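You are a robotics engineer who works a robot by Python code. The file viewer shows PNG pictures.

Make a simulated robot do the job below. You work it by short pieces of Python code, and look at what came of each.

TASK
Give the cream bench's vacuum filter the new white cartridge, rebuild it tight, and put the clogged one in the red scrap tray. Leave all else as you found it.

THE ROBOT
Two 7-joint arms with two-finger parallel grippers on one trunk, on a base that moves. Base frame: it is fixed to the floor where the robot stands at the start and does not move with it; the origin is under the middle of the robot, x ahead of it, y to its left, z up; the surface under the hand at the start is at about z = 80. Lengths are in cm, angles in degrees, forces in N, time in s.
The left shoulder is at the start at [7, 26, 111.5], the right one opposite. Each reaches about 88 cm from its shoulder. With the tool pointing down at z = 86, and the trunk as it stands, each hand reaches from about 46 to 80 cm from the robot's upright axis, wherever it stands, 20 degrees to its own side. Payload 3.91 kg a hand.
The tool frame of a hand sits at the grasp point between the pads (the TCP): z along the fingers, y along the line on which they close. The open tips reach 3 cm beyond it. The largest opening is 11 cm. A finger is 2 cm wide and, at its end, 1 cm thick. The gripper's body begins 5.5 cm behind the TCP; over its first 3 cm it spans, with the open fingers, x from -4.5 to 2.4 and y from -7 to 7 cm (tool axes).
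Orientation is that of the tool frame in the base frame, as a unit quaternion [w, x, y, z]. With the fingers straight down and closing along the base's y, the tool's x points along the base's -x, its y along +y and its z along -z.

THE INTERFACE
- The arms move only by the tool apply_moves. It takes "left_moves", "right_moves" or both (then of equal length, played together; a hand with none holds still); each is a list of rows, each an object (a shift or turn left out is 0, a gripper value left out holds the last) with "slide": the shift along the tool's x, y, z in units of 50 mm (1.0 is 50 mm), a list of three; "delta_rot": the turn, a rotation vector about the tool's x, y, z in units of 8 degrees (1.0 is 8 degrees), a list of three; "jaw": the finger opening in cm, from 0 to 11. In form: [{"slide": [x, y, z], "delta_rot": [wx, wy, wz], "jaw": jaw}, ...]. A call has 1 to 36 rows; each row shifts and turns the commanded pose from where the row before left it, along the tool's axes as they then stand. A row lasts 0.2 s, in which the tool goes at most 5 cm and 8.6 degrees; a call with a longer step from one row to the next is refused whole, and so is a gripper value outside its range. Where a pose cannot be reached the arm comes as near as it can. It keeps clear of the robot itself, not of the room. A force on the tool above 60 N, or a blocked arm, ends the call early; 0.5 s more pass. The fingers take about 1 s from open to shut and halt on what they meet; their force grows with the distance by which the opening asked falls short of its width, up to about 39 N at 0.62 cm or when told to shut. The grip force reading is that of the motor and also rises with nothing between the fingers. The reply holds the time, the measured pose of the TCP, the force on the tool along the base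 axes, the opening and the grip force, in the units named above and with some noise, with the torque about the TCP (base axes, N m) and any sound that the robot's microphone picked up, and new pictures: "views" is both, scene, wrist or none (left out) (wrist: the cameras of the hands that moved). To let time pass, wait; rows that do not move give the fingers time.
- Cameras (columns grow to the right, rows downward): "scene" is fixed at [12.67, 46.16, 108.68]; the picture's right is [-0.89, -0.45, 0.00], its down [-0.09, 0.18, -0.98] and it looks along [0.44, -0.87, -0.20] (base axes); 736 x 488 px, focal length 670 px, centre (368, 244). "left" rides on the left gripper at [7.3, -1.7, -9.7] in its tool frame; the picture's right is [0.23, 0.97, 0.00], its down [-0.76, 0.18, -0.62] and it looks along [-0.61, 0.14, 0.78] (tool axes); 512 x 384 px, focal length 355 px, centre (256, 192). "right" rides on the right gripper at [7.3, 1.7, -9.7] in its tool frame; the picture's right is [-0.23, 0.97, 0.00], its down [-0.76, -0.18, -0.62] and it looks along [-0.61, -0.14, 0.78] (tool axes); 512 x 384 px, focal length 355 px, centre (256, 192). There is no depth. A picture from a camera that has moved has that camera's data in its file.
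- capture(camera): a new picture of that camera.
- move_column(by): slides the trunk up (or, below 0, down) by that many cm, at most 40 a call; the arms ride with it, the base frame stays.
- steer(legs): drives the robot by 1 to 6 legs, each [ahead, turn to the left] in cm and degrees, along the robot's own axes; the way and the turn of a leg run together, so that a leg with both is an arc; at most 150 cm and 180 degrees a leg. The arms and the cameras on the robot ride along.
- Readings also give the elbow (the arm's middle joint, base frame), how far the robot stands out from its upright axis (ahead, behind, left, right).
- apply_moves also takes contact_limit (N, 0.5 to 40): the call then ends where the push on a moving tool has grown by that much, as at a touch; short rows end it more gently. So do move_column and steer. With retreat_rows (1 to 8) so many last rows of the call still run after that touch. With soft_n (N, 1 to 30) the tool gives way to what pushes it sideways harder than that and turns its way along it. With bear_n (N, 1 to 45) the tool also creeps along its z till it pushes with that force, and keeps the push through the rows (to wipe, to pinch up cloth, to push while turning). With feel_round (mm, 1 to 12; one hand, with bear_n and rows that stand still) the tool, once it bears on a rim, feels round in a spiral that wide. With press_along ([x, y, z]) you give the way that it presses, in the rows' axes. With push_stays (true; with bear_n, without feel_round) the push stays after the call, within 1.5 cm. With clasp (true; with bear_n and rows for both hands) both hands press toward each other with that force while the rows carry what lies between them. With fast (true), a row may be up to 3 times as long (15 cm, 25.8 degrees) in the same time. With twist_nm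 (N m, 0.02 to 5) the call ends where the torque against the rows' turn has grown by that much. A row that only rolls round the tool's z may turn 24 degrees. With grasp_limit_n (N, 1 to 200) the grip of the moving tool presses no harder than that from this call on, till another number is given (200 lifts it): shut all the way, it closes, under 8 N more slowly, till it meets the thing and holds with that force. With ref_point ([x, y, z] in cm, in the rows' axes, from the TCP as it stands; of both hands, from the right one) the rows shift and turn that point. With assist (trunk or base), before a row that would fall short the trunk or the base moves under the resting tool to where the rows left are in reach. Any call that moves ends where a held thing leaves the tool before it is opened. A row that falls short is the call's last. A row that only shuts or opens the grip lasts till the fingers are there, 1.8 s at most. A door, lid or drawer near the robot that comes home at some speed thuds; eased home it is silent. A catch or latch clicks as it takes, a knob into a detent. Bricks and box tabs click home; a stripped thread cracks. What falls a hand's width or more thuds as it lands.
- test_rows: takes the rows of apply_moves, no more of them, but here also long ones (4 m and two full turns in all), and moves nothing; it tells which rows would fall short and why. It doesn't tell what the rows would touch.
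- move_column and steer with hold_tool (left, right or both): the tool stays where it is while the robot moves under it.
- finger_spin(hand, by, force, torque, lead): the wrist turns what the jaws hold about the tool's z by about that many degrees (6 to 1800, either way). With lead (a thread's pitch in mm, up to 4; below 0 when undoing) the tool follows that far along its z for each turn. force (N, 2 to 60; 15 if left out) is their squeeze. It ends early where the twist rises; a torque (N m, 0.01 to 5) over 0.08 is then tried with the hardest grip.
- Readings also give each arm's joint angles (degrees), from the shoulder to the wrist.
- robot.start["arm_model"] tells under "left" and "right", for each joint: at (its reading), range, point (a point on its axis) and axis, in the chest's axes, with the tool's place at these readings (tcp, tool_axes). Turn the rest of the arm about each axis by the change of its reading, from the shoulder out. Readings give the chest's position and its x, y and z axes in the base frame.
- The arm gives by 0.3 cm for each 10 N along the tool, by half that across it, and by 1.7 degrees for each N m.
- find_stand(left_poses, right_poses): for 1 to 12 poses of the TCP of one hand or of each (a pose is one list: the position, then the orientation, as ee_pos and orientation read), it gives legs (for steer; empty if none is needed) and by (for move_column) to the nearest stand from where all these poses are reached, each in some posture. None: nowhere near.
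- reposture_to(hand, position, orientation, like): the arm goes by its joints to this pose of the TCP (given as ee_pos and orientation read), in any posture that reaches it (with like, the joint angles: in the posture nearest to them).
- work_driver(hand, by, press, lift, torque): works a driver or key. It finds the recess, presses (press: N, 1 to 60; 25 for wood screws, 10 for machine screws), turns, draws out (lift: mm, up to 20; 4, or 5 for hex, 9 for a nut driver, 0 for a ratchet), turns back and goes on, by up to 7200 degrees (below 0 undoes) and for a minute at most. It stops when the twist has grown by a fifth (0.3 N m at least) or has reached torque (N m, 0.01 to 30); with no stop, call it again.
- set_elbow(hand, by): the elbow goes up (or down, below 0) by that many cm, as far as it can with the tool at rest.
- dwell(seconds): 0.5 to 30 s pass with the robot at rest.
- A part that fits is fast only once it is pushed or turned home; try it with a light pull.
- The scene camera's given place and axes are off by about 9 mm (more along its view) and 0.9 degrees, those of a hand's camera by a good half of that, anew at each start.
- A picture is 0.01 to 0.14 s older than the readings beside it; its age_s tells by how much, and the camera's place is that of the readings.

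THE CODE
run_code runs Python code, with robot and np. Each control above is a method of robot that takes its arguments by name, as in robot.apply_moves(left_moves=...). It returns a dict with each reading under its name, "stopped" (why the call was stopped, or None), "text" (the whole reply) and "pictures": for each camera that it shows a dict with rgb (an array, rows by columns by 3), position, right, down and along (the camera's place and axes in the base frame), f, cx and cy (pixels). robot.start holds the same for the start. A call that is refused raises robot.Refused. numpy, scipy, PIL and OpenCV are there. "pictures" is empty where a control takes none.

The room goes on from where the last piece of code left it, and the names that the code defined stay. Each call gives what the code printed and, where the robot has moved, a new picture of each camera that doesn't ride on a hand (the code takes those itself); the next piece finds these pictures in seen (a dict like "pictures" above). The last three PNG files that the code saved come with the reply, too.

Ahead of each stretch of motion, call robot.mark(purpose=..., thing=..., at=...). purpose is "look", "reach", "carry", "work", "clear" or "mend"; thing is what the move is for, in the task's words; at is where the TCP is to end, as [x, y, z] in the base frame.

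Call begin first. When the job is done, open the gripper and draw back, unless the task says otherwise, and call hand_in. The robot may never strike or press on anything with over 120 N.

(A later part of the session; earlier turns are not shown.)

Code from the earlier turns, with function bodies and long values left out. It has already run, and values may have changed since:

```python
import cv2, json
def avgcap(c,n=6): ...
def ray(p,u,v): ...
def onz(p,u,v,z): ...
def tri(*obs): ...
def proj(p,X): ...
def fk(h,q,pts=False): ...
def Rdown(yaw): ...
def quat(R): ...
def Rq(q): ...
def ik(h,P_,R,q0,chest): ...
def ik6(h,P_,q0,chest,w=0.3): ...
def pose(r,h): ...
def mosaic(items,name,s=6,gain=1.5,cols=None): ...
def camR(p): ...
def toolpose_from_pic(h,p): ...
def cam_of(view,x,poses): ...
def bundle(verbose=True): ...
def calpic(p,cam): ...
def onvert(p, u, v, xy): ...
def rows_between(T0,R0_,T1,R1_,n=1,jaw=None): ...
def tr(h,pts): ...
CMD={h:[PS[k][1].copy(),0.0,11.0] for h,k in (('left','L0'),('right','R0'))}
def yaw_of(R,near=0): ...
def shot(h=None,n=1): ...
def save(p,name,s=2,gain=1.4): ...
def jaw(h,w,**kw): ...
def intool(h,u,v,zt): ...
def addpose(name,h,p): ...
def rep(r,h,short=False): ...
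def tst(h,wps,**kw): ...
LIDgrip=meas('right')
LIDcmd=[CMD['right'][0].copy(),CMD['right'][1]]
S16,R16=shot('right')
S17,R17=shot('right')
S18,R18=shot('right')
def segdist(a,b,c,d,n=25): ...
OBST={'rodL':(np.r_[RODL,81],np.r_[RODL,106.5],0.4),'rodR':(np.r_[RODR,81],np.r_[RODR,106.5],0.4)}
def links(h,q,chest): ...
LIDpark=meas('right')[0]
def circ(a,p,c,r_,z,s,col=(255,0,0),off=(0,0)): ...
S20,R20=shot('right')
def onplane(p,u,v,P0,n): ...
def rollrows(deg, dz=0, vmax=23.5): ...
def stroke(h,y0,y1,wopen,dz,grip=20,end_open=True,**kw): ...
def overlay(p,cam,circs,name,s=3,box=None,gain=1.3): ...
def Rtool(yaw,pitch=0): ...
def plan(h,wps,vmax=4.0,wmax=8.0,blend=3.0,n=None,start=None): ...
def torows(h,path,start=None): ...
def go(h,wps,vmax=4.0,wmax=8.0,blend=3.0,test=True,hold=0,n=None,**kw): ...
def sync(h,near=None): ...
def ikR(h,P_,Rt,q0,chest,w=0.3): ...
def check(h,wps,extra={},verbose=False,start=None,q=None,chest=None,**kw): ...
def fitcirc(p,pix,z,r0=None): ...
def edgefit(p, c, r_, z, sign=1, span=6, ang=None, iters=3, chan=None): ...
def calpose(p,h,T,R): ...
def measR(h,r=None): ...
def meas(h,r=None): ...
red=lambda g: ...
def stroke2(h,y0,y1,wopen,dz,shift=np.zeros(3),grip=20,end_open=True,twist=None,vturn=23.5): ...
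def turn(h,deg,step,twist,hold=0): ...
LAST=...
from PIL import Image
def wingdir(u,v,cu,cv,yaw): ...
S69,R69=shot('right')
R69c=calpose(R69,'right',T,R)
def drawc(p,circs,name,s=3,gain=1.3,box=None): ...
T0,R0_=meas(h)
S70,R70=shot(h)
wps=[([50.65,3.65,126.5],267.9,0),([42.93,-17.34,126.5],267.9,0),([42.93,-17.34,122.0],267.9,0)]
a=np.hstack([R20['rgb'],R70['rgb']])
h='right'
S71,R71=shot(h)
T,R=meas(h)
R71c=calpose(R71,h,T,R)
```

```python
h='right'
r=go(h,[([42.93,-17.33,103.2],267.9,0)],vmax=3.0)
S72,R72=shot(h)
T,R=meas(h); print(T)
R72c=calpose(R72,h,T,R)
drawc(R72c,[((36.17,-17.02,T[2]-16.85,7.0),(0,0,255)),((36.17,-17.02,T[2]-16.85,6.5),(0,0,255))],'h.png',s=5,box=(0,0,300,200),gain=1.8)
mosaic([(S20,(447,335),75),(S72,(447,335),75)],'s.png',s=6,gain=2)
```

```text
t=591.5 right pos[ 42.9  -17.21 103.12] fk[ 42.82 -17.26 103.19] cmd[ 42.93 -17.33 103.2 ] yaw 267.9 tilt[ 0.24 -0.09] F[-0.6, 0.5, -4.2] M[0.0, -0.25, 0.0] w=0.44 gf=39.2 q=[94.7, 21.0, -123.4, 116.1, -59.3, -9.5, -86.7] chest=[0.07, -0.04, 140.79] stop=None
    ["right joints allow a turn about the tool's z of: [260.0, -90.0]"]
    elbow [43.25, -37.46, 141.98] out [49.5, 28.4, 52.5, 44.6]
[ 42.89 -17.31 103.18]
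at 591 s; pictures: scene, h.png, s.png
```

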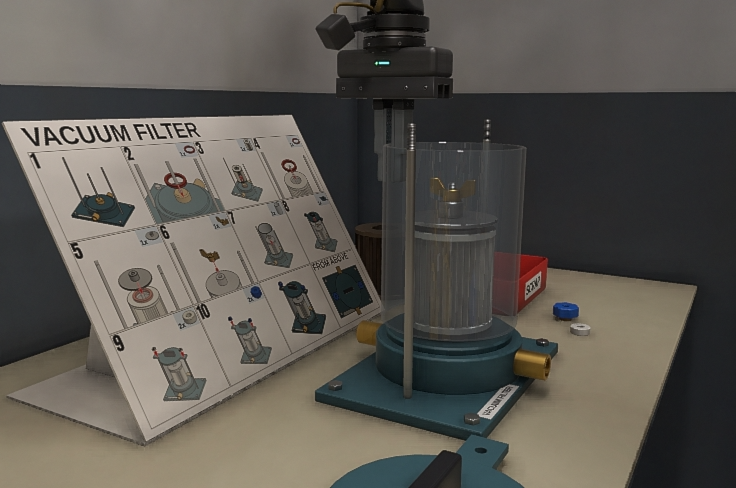

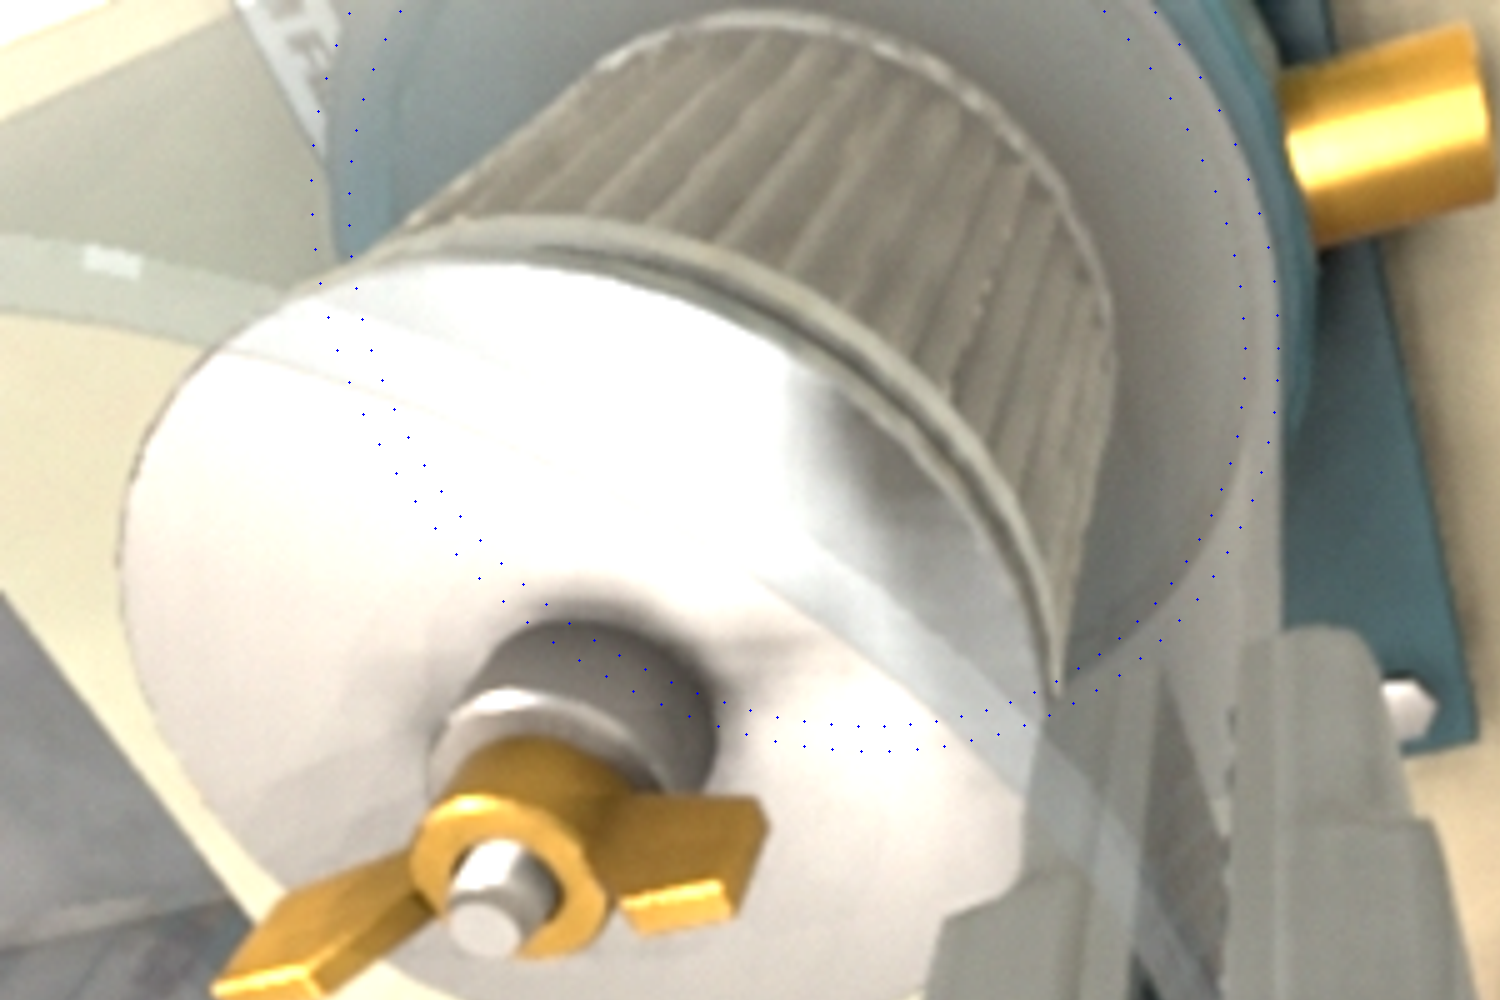

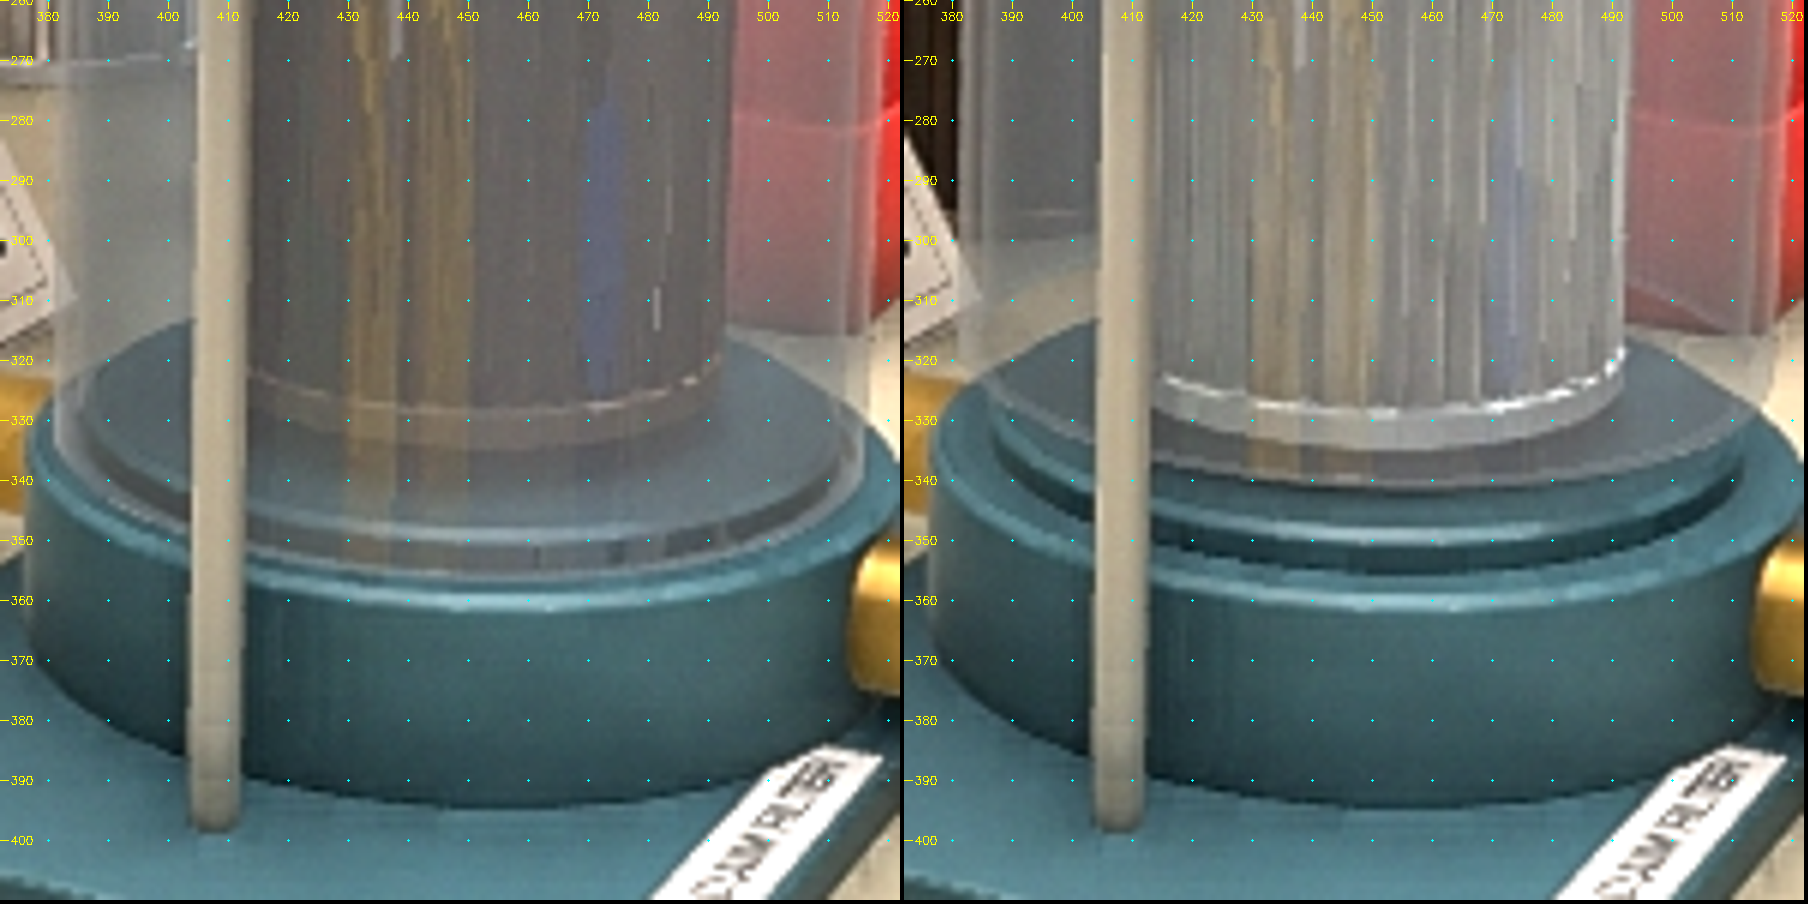

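```python
h='right'
r=go(h,[([42.93,-17.33,101.1],267.9,0)],vmax=0.3,contact_limit=6)
S73,R73=shot(h)
T,R=meas(h); print(T)
mosaic([(S20,(447,335),75),(S73,(447,335),75),(S20,(453,170),75),(S73,(453,170),75)],'s.png',s=5,gain=2,cols=2)
```

```text
t=593.9 right pos[ 42.87 -17.43 101.53] fk[ 42.94 -17.34 101.63] cmd[ 42.93 -17.33 101.1 ] yaw 267.7 tilt[-0.   -0.16] F[-0.8, 0.1, -1.9] M[-0.06, -0.11, -0.03] w=0.44 gf=38.5 q=[92.7, 20.8, -123.9, 114.1, -58.6, -10.5, -88.1] chest=[0.06, -0.04, 140.78] stop=stopped in row 10 (right hand): the force on the tool changed by as much as was asked; the commanded pose now lies on the row's line, as far along as the tool got
    ["right joints allow a turn about the tool's z of: [260.0, -90.0]", "stopped in row 10 (right hand): the force on the tool changed by as much as was asked; the commanded pose now lies on the row's line, as far along as the tool got"]
    elbow [43.15, -37.03, 140.68] out [49.6, 28.4, 52.5, 44.5]
sync right [ 42.91 -17.41 101.62] 267.7 [-0.15  0.02 -0.  ]
[ 42.91 -17.41 101.62]
at 594 s; pictures: scene, s.png
```

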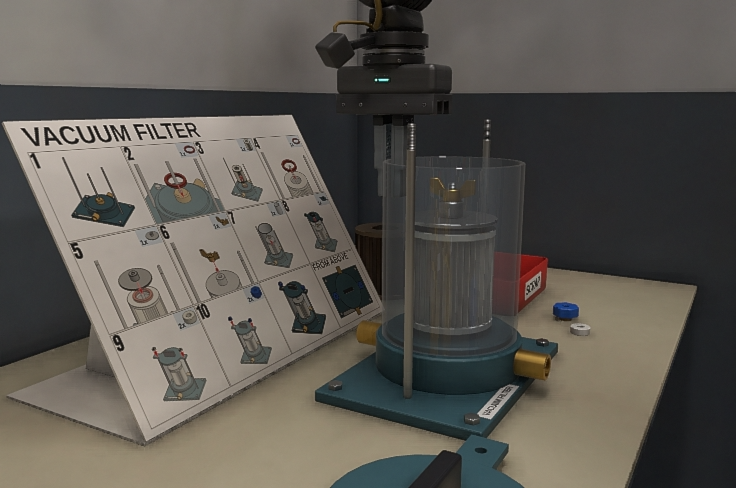

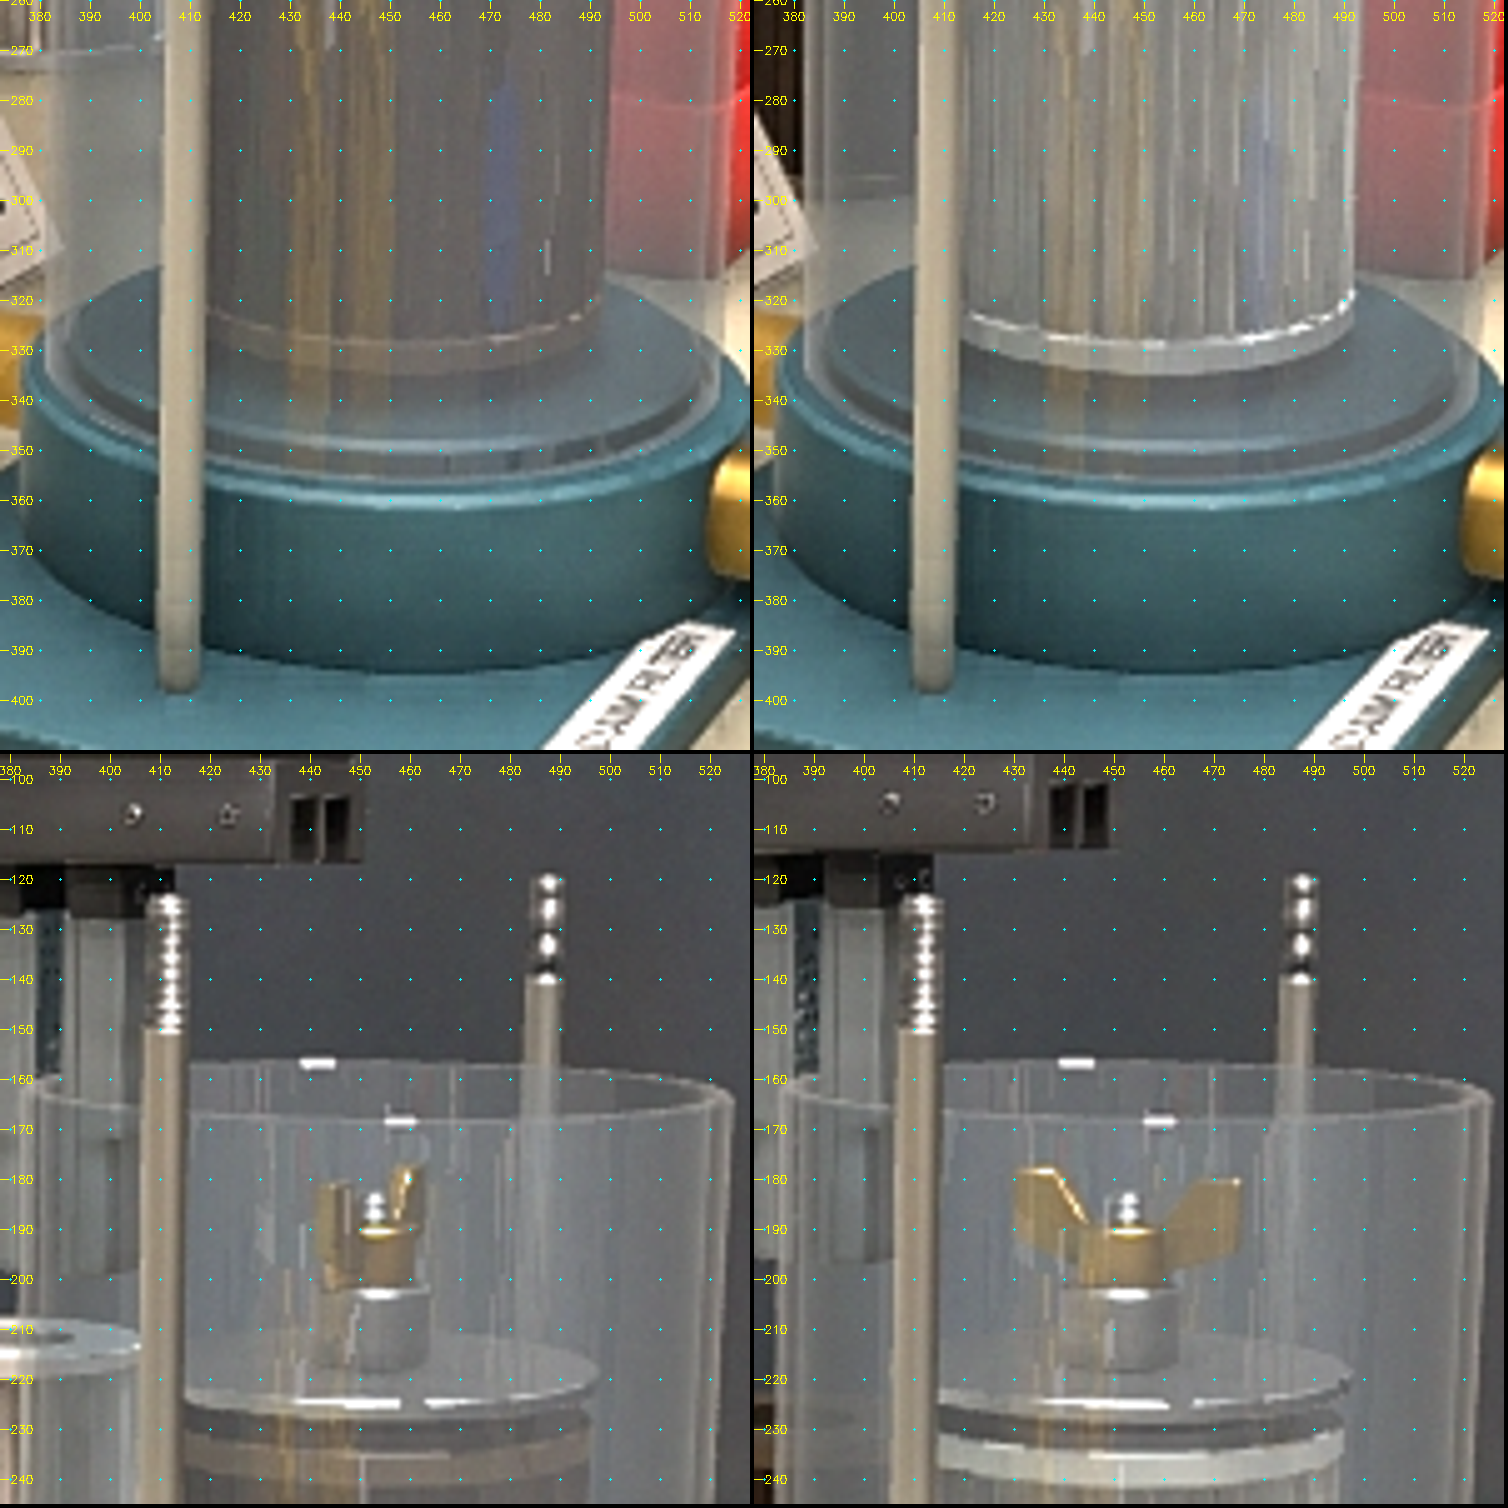

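```python
h='right'
OBST['tube']=(np.array([36.17,-17.02,85.]),np.array([36.17,-17.02,95.5]),7.0)
robot.mark(purpose='clear',thing='clear tube',at=[42.9,-17.4,112.5])
jaw(h,2.4)
wps=[([42.9,-17.4,113.0],268.1,2.4),([33,6,113.0],268.1,4.5),([27.45,8.5,98],268.1,4.5),([27.45,8.5,89.5],268.1,4.5)]
q=check(h,wps+[([27.42,8.5,85.06],268.1,4.5)],blend=[3,4,4,1])
print(LAST['chest position'], LIDpark, LIDgrip, LIDcmd)
```

```text
t=594.7 right pos[ 42.88 -17.41 101.51] fk[ 42.9  -17.27 101.59] cmd[ 42.91 -17.41 101.62] yaw 267.7 tilt[ 0.08 -0.24] F[0.7, 0.0, 0.8] M[-0.01, 0.02, -0.03] w=2.35 gf=0.0 q=[92.6, 20.7, -123.9, 114.0, -58.6, -10.5, -88.2] chest=[0.03, -0.02, 140.79] stop=None
    ['left_mean force: [0.08, -0.15, 0.04]', 'right_mean force: [0.24, 0.05, -0.43]', "right joints allow a turn about the tool's z of: [260.0, -90.0]"]
    elbow [43.15, -37.03, 140.68] out [49.6, 28.4, 52.5, 44.4]
elbow y min -38.3 joint margin 2 err 0.01 end q [  53.  -16. -111.   78.  -72.  -33.  -83.] {('fore', 'rodL'): (3.9, [27.0, 8.0, 85.0])}
[0.03, -0.02, 140.79] [27.42  8.5  85.06] (array([ 36.07, -16.92, 106.78]), array([[ 0.03,  1.  ,  0.  ],
       [ 1.  , -0.03, -0.  ],
       [-0.  ,  0.  , -1.  ]])) [array([ 35.97, -17.06, 106.7 ]), np.float64(267.8)]
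at 595 s; pictures: scene
```

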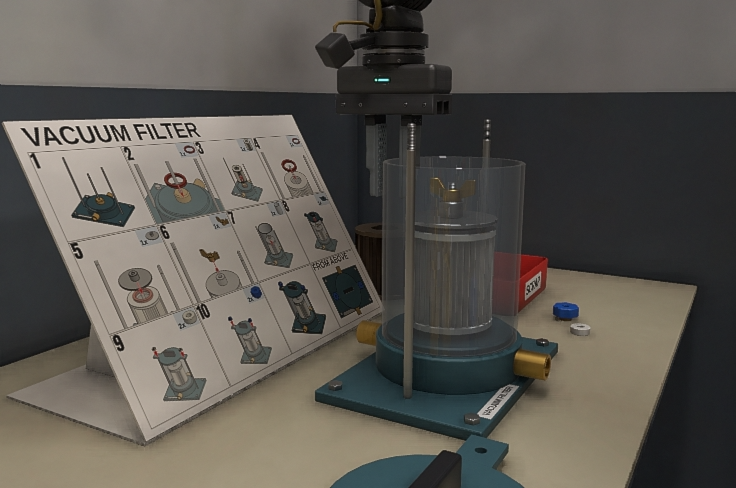

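```python
h='right'
print(tst(h,wps+[([27.42,8.5,85.06],268.1,4.5)]))
robot.mark(purpose='reach',thing='lid',at=[27.42,8.5,85.06])
r=go(h,wps,blend=[3,4,4])
S74,R74=shot(h)
T,R=meas(h); print(T)
R74c=calpose(R74,h,T,R)
a=np.hstack([R16['rgb'],R18['rgb'],R74['rgb']])
Image.fromarray(a).resize((1920,480),Image.BICUBIC).save('s.png')
drawc(R74c,[((27.5,8.45,81.5,7.5),(255,0,0))],'h.png',s=3)
```

```text
every row is in reach
t=598.6 right pos[27.43  8.49 89.46] fk[27.36  8.42 89.43] cmd[27.45  8.5  89.5 ] yaw 268.2 tilt[-0.08 -0.08] F[0.1, -0.3, -0.2] M[-0.01, -0.05, 0.02] w=4.46 gf=0.0 q=[63.8, -19.1, -118.3, 87.5, -69.9, -23.8, -69.8] chest=[0.02, 0.01, 140.82] stop=None
    ["right joints allow a turn about the tool's z of: [250.0, -100.0]"]
    elbow [37.67, -10.98, 123.88] out [47.4, 28.4, 52.6, 33.2]
[27.41  8.38 89.41]
at 599 s; pictures: scene, s.png, h.png
```

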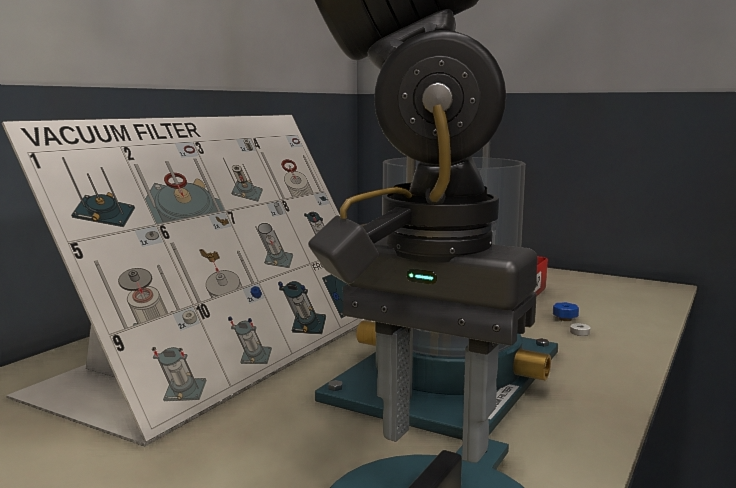

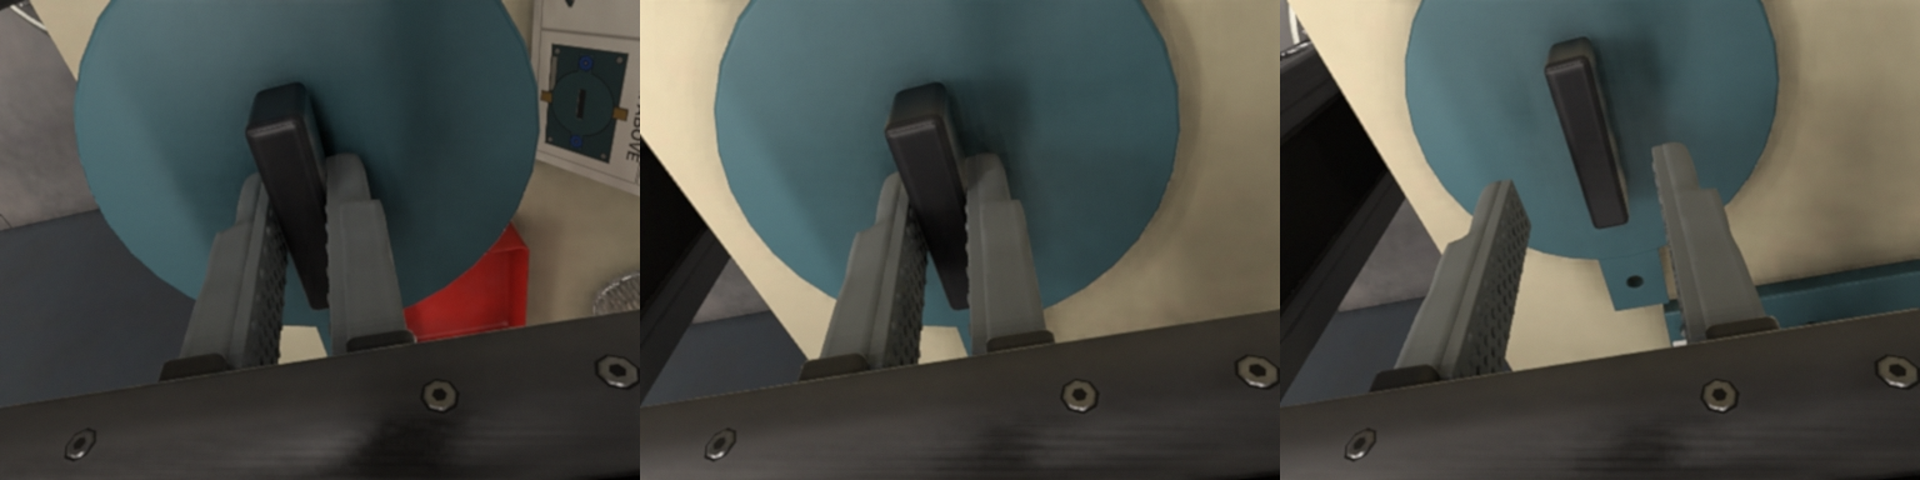

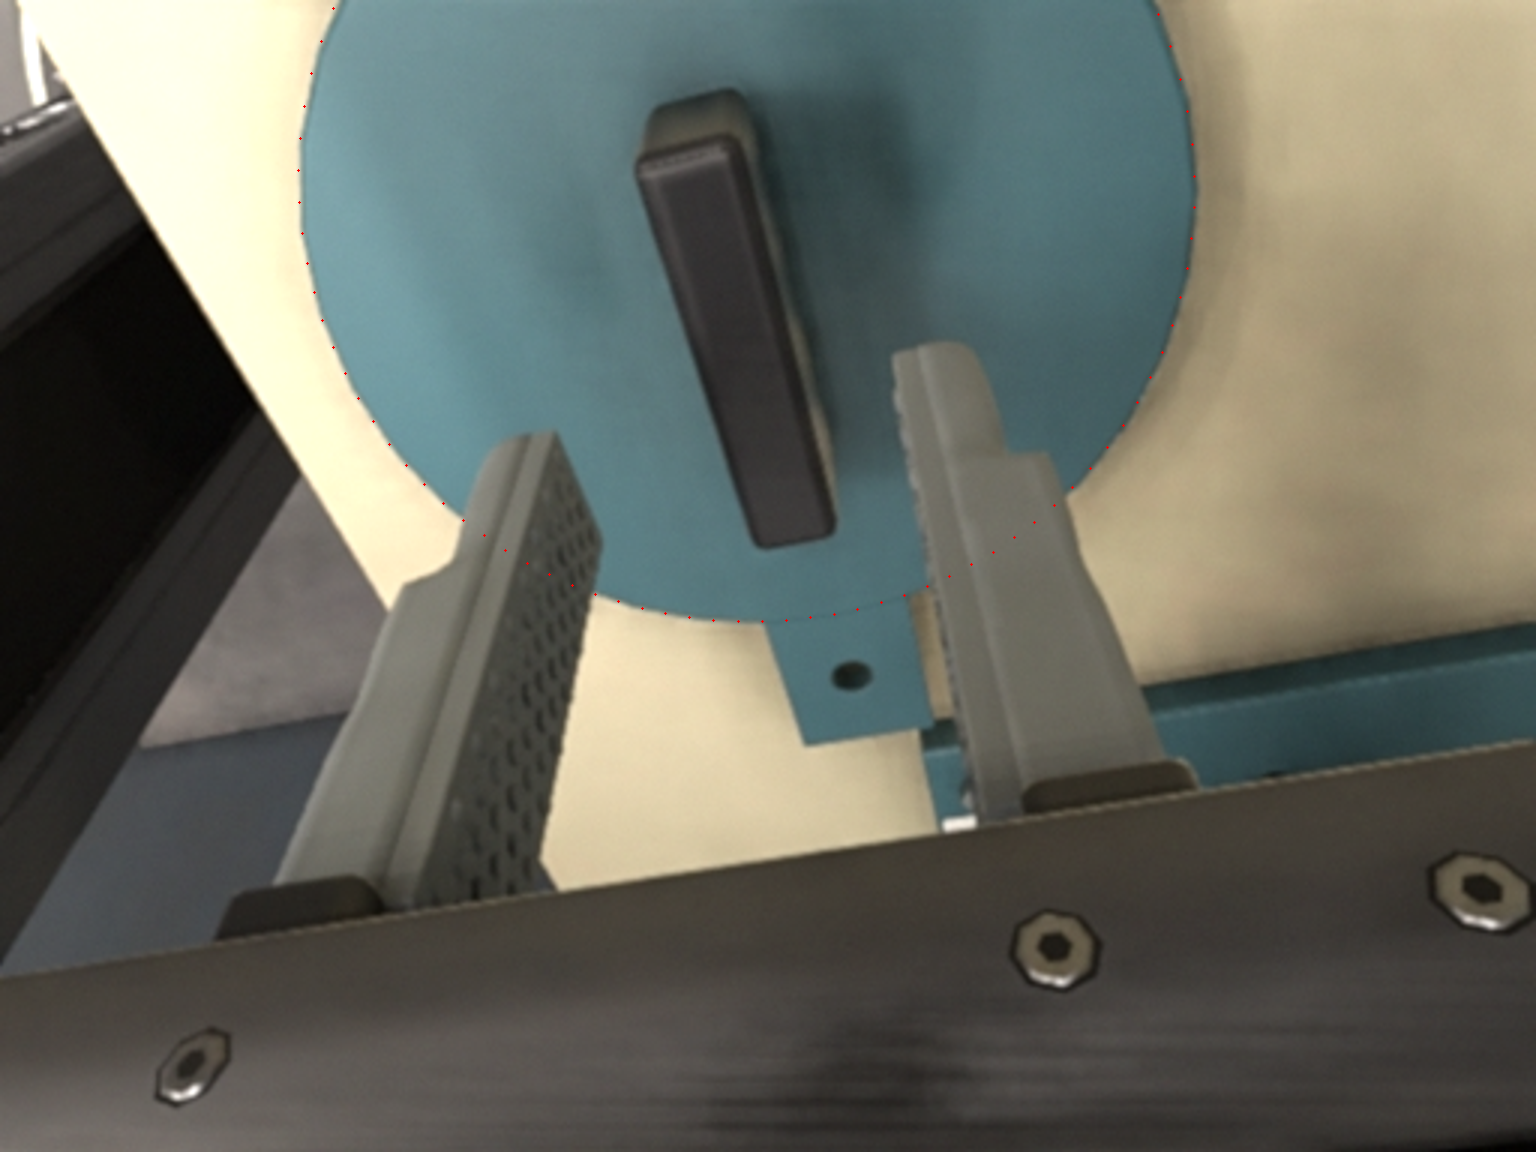

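```python
h='right'
CMD[h][0]=np.array([27.43,8.44,89.45])
r=go(h,[([27.47,8.48,85.06],268.1,3.4)],vmax=2.5)
r=jaw(h,0.0,grasp_limit_n=200)
S75,R75=shot(h)
T,R=meas(h); print(T)
LIDg2=T.copy()
a=np.hstack([R16['rgb'],R75['rgb']])
Image.fromarray(a).resize((1920,720),Image.BICUBIC).save('h.png')
for nm,p in [('orig',R16),('park',R18),('now',R75)]:
    pc=calpose(p,h,np.array([0,0,3.5]),Rdown(268.1))
    print(nm,edgefit(pc,(0,0),7.5,0,sign=-1,chan=lambda g:g[...,0]-g[...,2]+128,span=6,ang=np.r_[np.arange(-50,40,3),np.arange(140,230,3)]))
```

```text
t=599.7 right pos[27.37  8.63 84.95] fk[27.29  8.54 85.01] cmd[27.47  8.48 85.06] yaw 268.2 tilt[-0.08 -0.08] F[-0.5, -0.4, 0.7] M[-0.01, 0.01, -0.02] w=3.34 gf=0.2 q=[56.2, -17.7, -117.6, 78.2, -67.5, -28.0, -80.1] chest=[-0.02, -0.02, 140.95] stop=None
    ["right joints allow a turn about the tool's z of: [260.0, -50.0]"]
    elbow [35.28, -11.96, 120.05] out [47.4, 28.4, 52.6, 33.1]
t=600.5 right pos[27.43  8.46 84.91] fk[27.34  8.47 85.05] cmd[27.47  8.48 85.06] yaw 268.2 tilt[ 0.08 -0.08] F[1.5, -2.7, 2.1] M[0.26, -0.08, -0.02] w=1.56 gf=39.5 q=[56.3, -17.6, -117.6, 78.4, -67.5, -28.0, -79.9] chest=[0.01, -0.04, 140.95] stop=None
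    ['left_mean force: [-0.12, 0.1, -0.21]', 'right_mean force: [0.46, -0.66, 0.66]', "right joints allow a turn about the tool's z of: [260.0, -50.0]"]
    elbow [35.28, -11.96, 120.05] out [47.4, 28.4, 52.6, 33.2]
[27.42  8.42 84.96]
orig (array([-0.02, -0.04,  7.51]), 52, np.float64(0.010435034207088023))
park (array([ 0.  , -0.02,  7.49]), 53, np.float64(0.009766977270678545))
now (array([0.  , 0.03, 7.51]), 53, np.float64(0.009974576621582187))
at 601 s; pictures: scene, h.png
```

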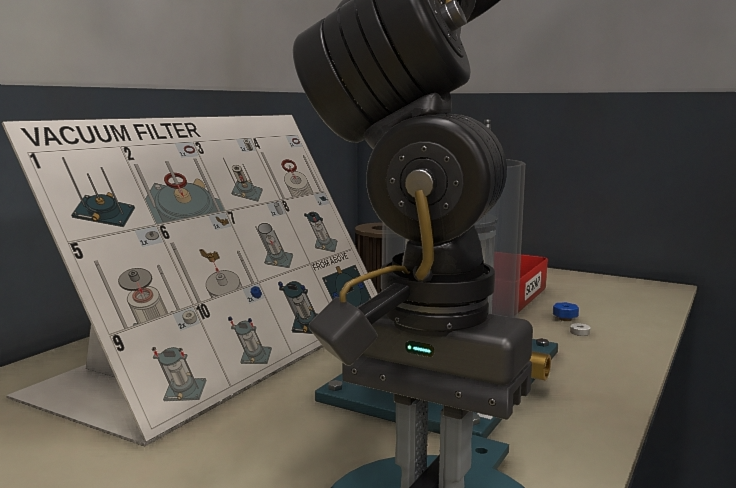

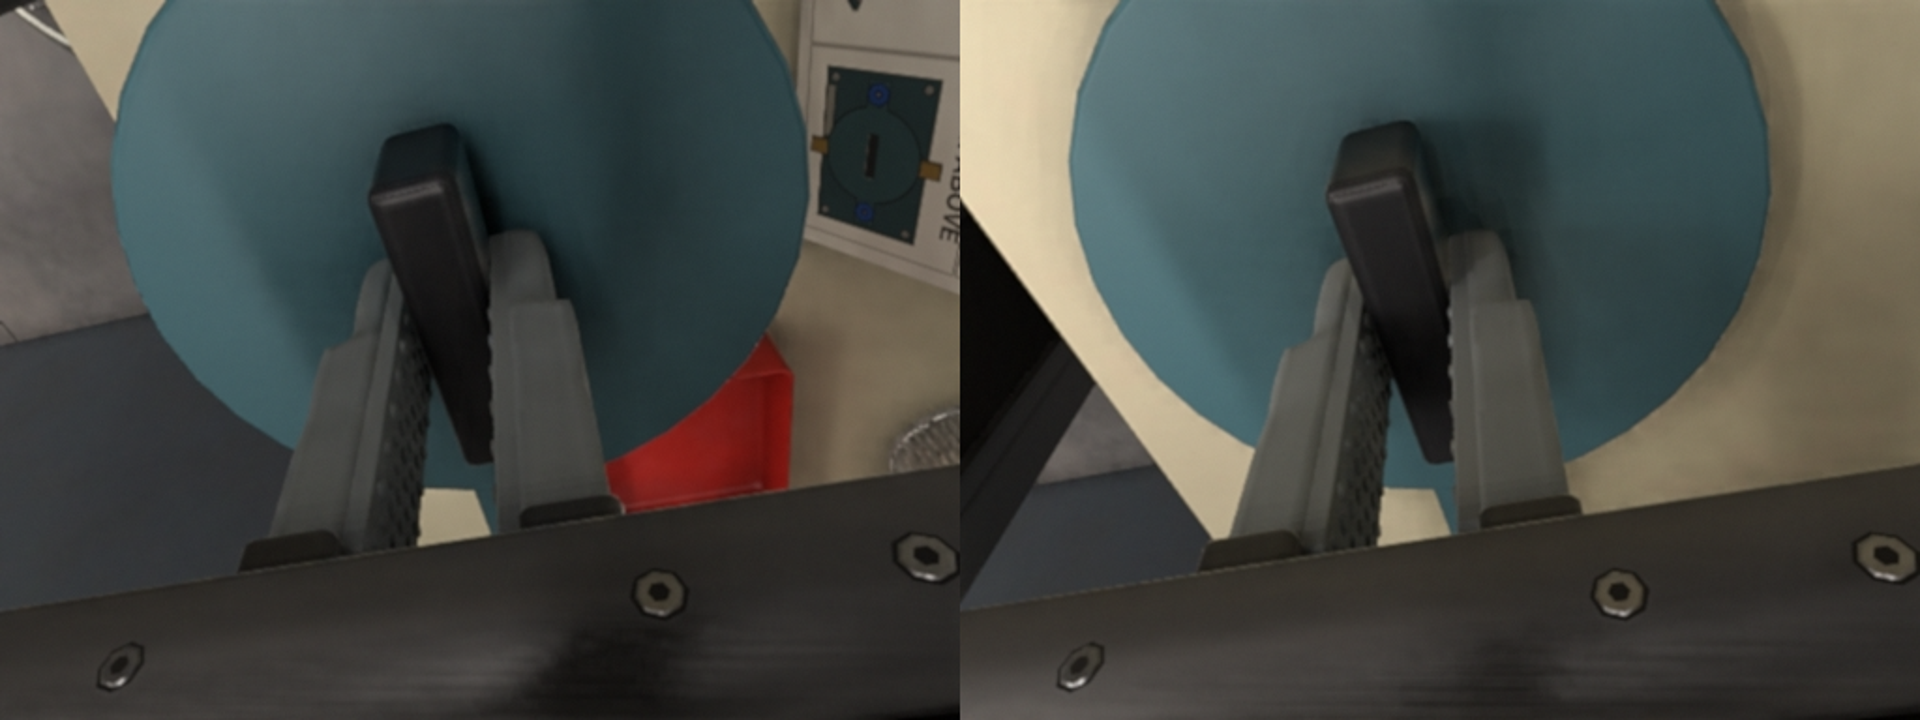

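```python
h='right'
robot.mark(purpose='carry',thing='lid',at=[36.1,-17.0,106.75])
CMD[h][0]=np.array([27.43,8.45,85.0])
wps=[([27.45,8.5,99],268.1,0),([32.5,6.5,113.5],268.0,0),([36.12,-17.02,113.5],268.0,0),([36.12,-17.02,111.4],268.0,0)]
check(h,wps,blend=[4,3,1.5],vmax=3.5)
r=go(h,wps,blend=[4,3,1.5],vmax=3.5)
S76,R76=shot(h)
T,R=meas(h); print(T)
a=np.hstack([R17['rgb'],R76['rgb']])
Image.fromarray(a).resize((1920,720),Image.BICUBIC).save('h.png')
a=np.vstack([S17['rgb'][70:180,360:540],S76['rgb'][70:180,360:540]])
Image.fromarray(np.clip(a*1.8,0,255).astype(np.uint8)).resize((1260,1540),Image.BICUBIC).save('s.png')
```

```text
elbow y min -36.7 joint margin 2 err 0.01 end q [ 105.   20. -120.  136.  -63.   -7.  -68.] {}
t=604.6 right pos[ 36.04 -16.7  111.48] fk[ 36.22 -16.82 111.51] cmd[ 36.12 -17.02 111.4 ] yaw 268.2 tilt[-0.08 -0.24] F[0.3, -0.1, -6.2] M[-0.03, 0.02, -0.03] w=1.56 gf=38.5 q=[101.4, 21.9, -113.4, 136.5, -69.2, -6.0, -66.9] chest=[0.2, 0.03, 140.85] stop=None
    ["right joints allow a turn about the tool's z of: [240.0, -100.0]"]
    elbow [42.75, -37.71, 146.66] out [49.4, 28.4, 52.6, 45.2]
[ 36.18 -16.79 111.48]
at 605 s; pictures: scene, h.png, s.png
```

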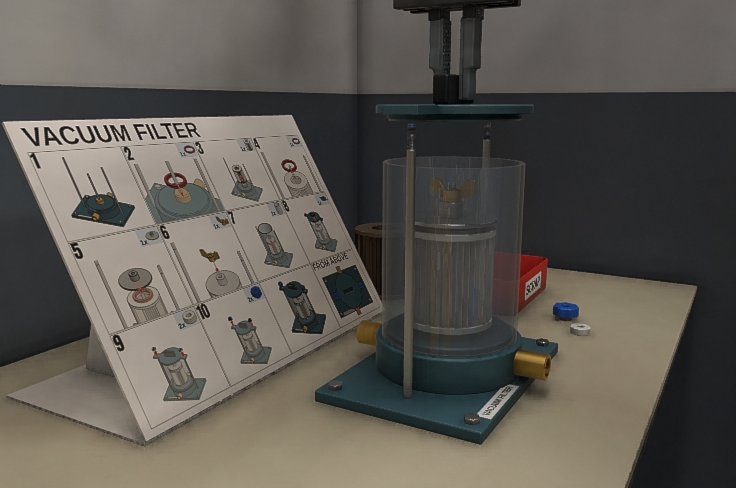

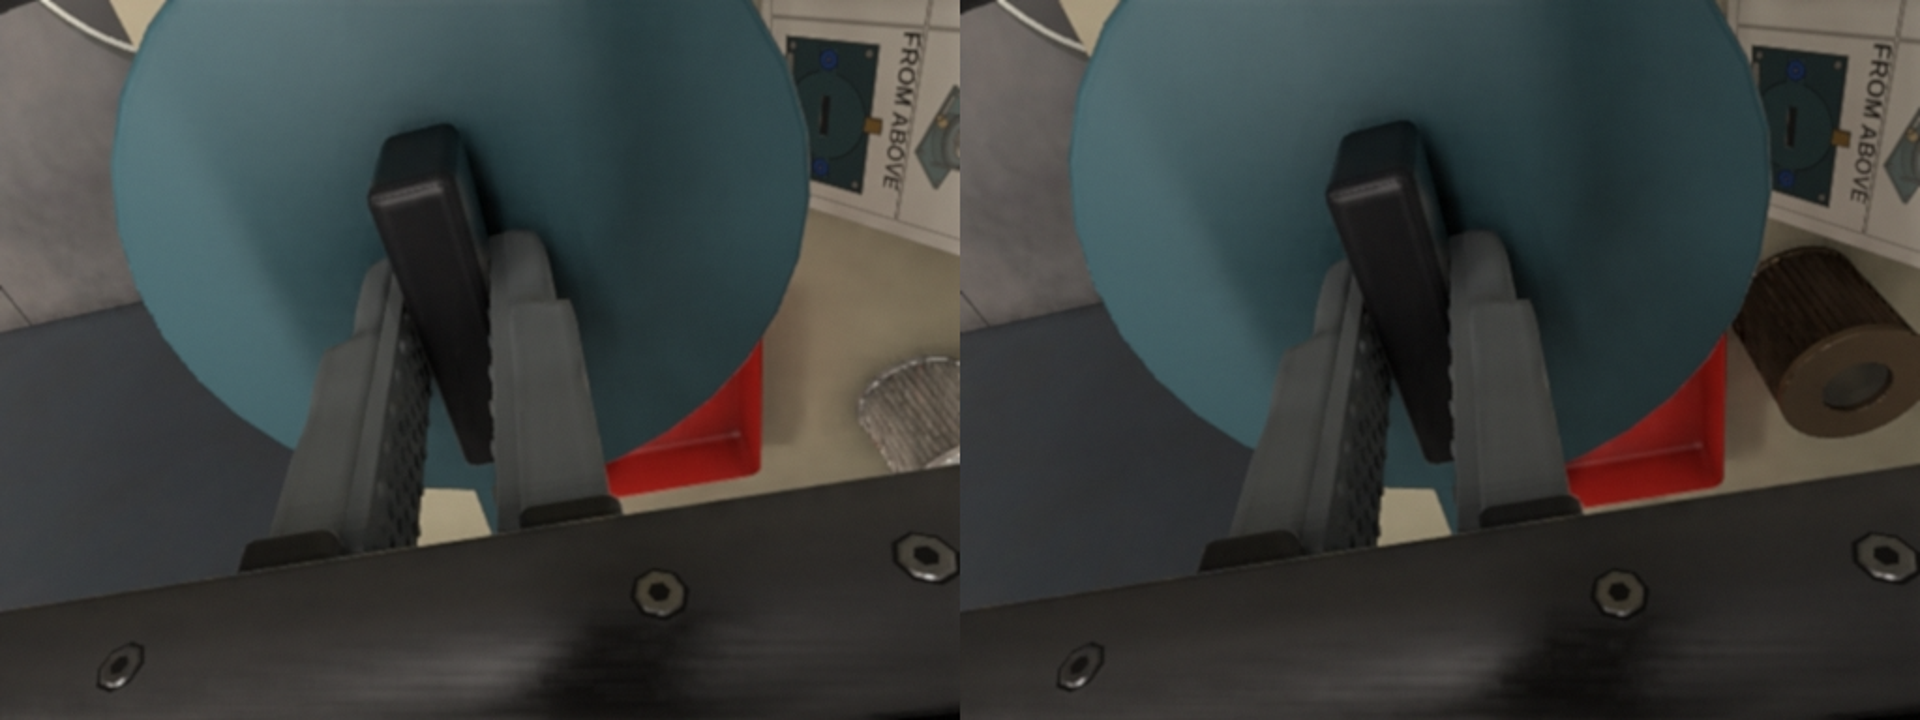

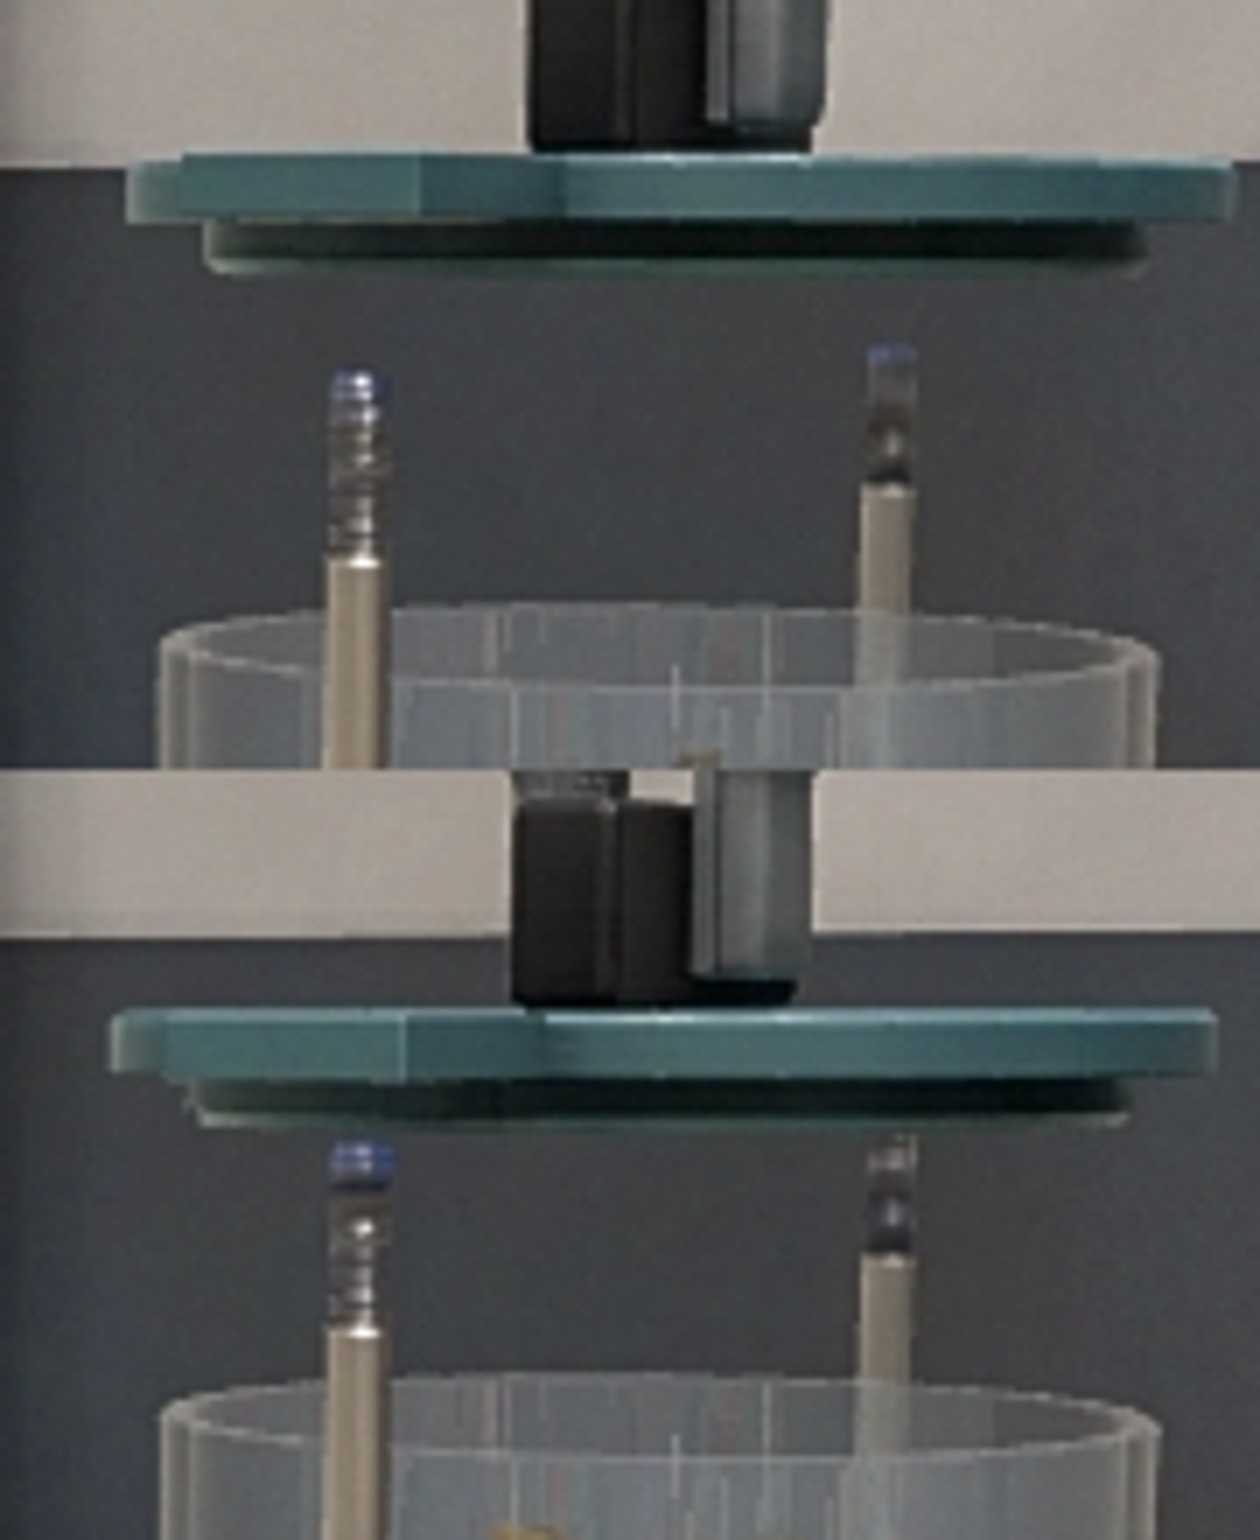

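```python
L76=robot.capture(camera='left')['pictures']['left']
Image.fromarray(L76['rgb']).resize((1536,1152),Image.BICUBIC).save('h.png')
Sc76=calpic(S76,'scene'); 
def edgex(p,v0,v1,u0,u1):
    g=p['rgb'][v0:v1,u0:u1].astype(float).mean(0); d=np.linalg.norm(np.diff(g,axis=0),axis=1); k=np.argmax(d); w=d[max(0,k-1):k+2]; return u0+1+np.sum(w*np.arange(max(0,k-1),max(0,k-1)+len(w)))/w.sum()
for nm,p,z in [('S16',S16,102.9),('S17',S17,108.75),('S76',S76,107.55)]:
    th=np.radians(np.arange(0,360,1)); uv=proj(Sc76,np.c_[36.17+7.5*np.cos(th),-17.02+7.5*np.sin(th),np.full(360,z)])
    i0,i1=uv[:,0].argmin(),uv[:,0].argmax()
    a=edgex(p,int(uv[i0,1])-2,int(uv[i0,1])+2,int(uv[i0,0])-5,int(uv[i0,0])+4); b=edgex(p,int(uv[i1,1])-2,int(uv[i1,1])+2,int(uv[i1,0])-5,int(uv[i1,0])+6)
    print(nm,uv[i0],uv[i1],a-uv[i0,0],b-uv[i1,0])
mosaic([(S16,(400,160),30),(S16,(520,160),30),(S76,(400,112),30),(S76,(520,112),30)],'s.png',s=10,gain=1.8,cols=2)
```

```text
S16 [377.68 157.64] [531.44 159.52] -0.5806468907779276 -1.2753507924711585
S17 [377.98  97.18] [534.68  97.36] 0.14654889225084844 2.2699624471196103
S76 [377.92 109.76] [534.01 110.3 ] -1.900709241459083 -0.31046339058650574
at 605 s; pictures: h.png, s.png
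```

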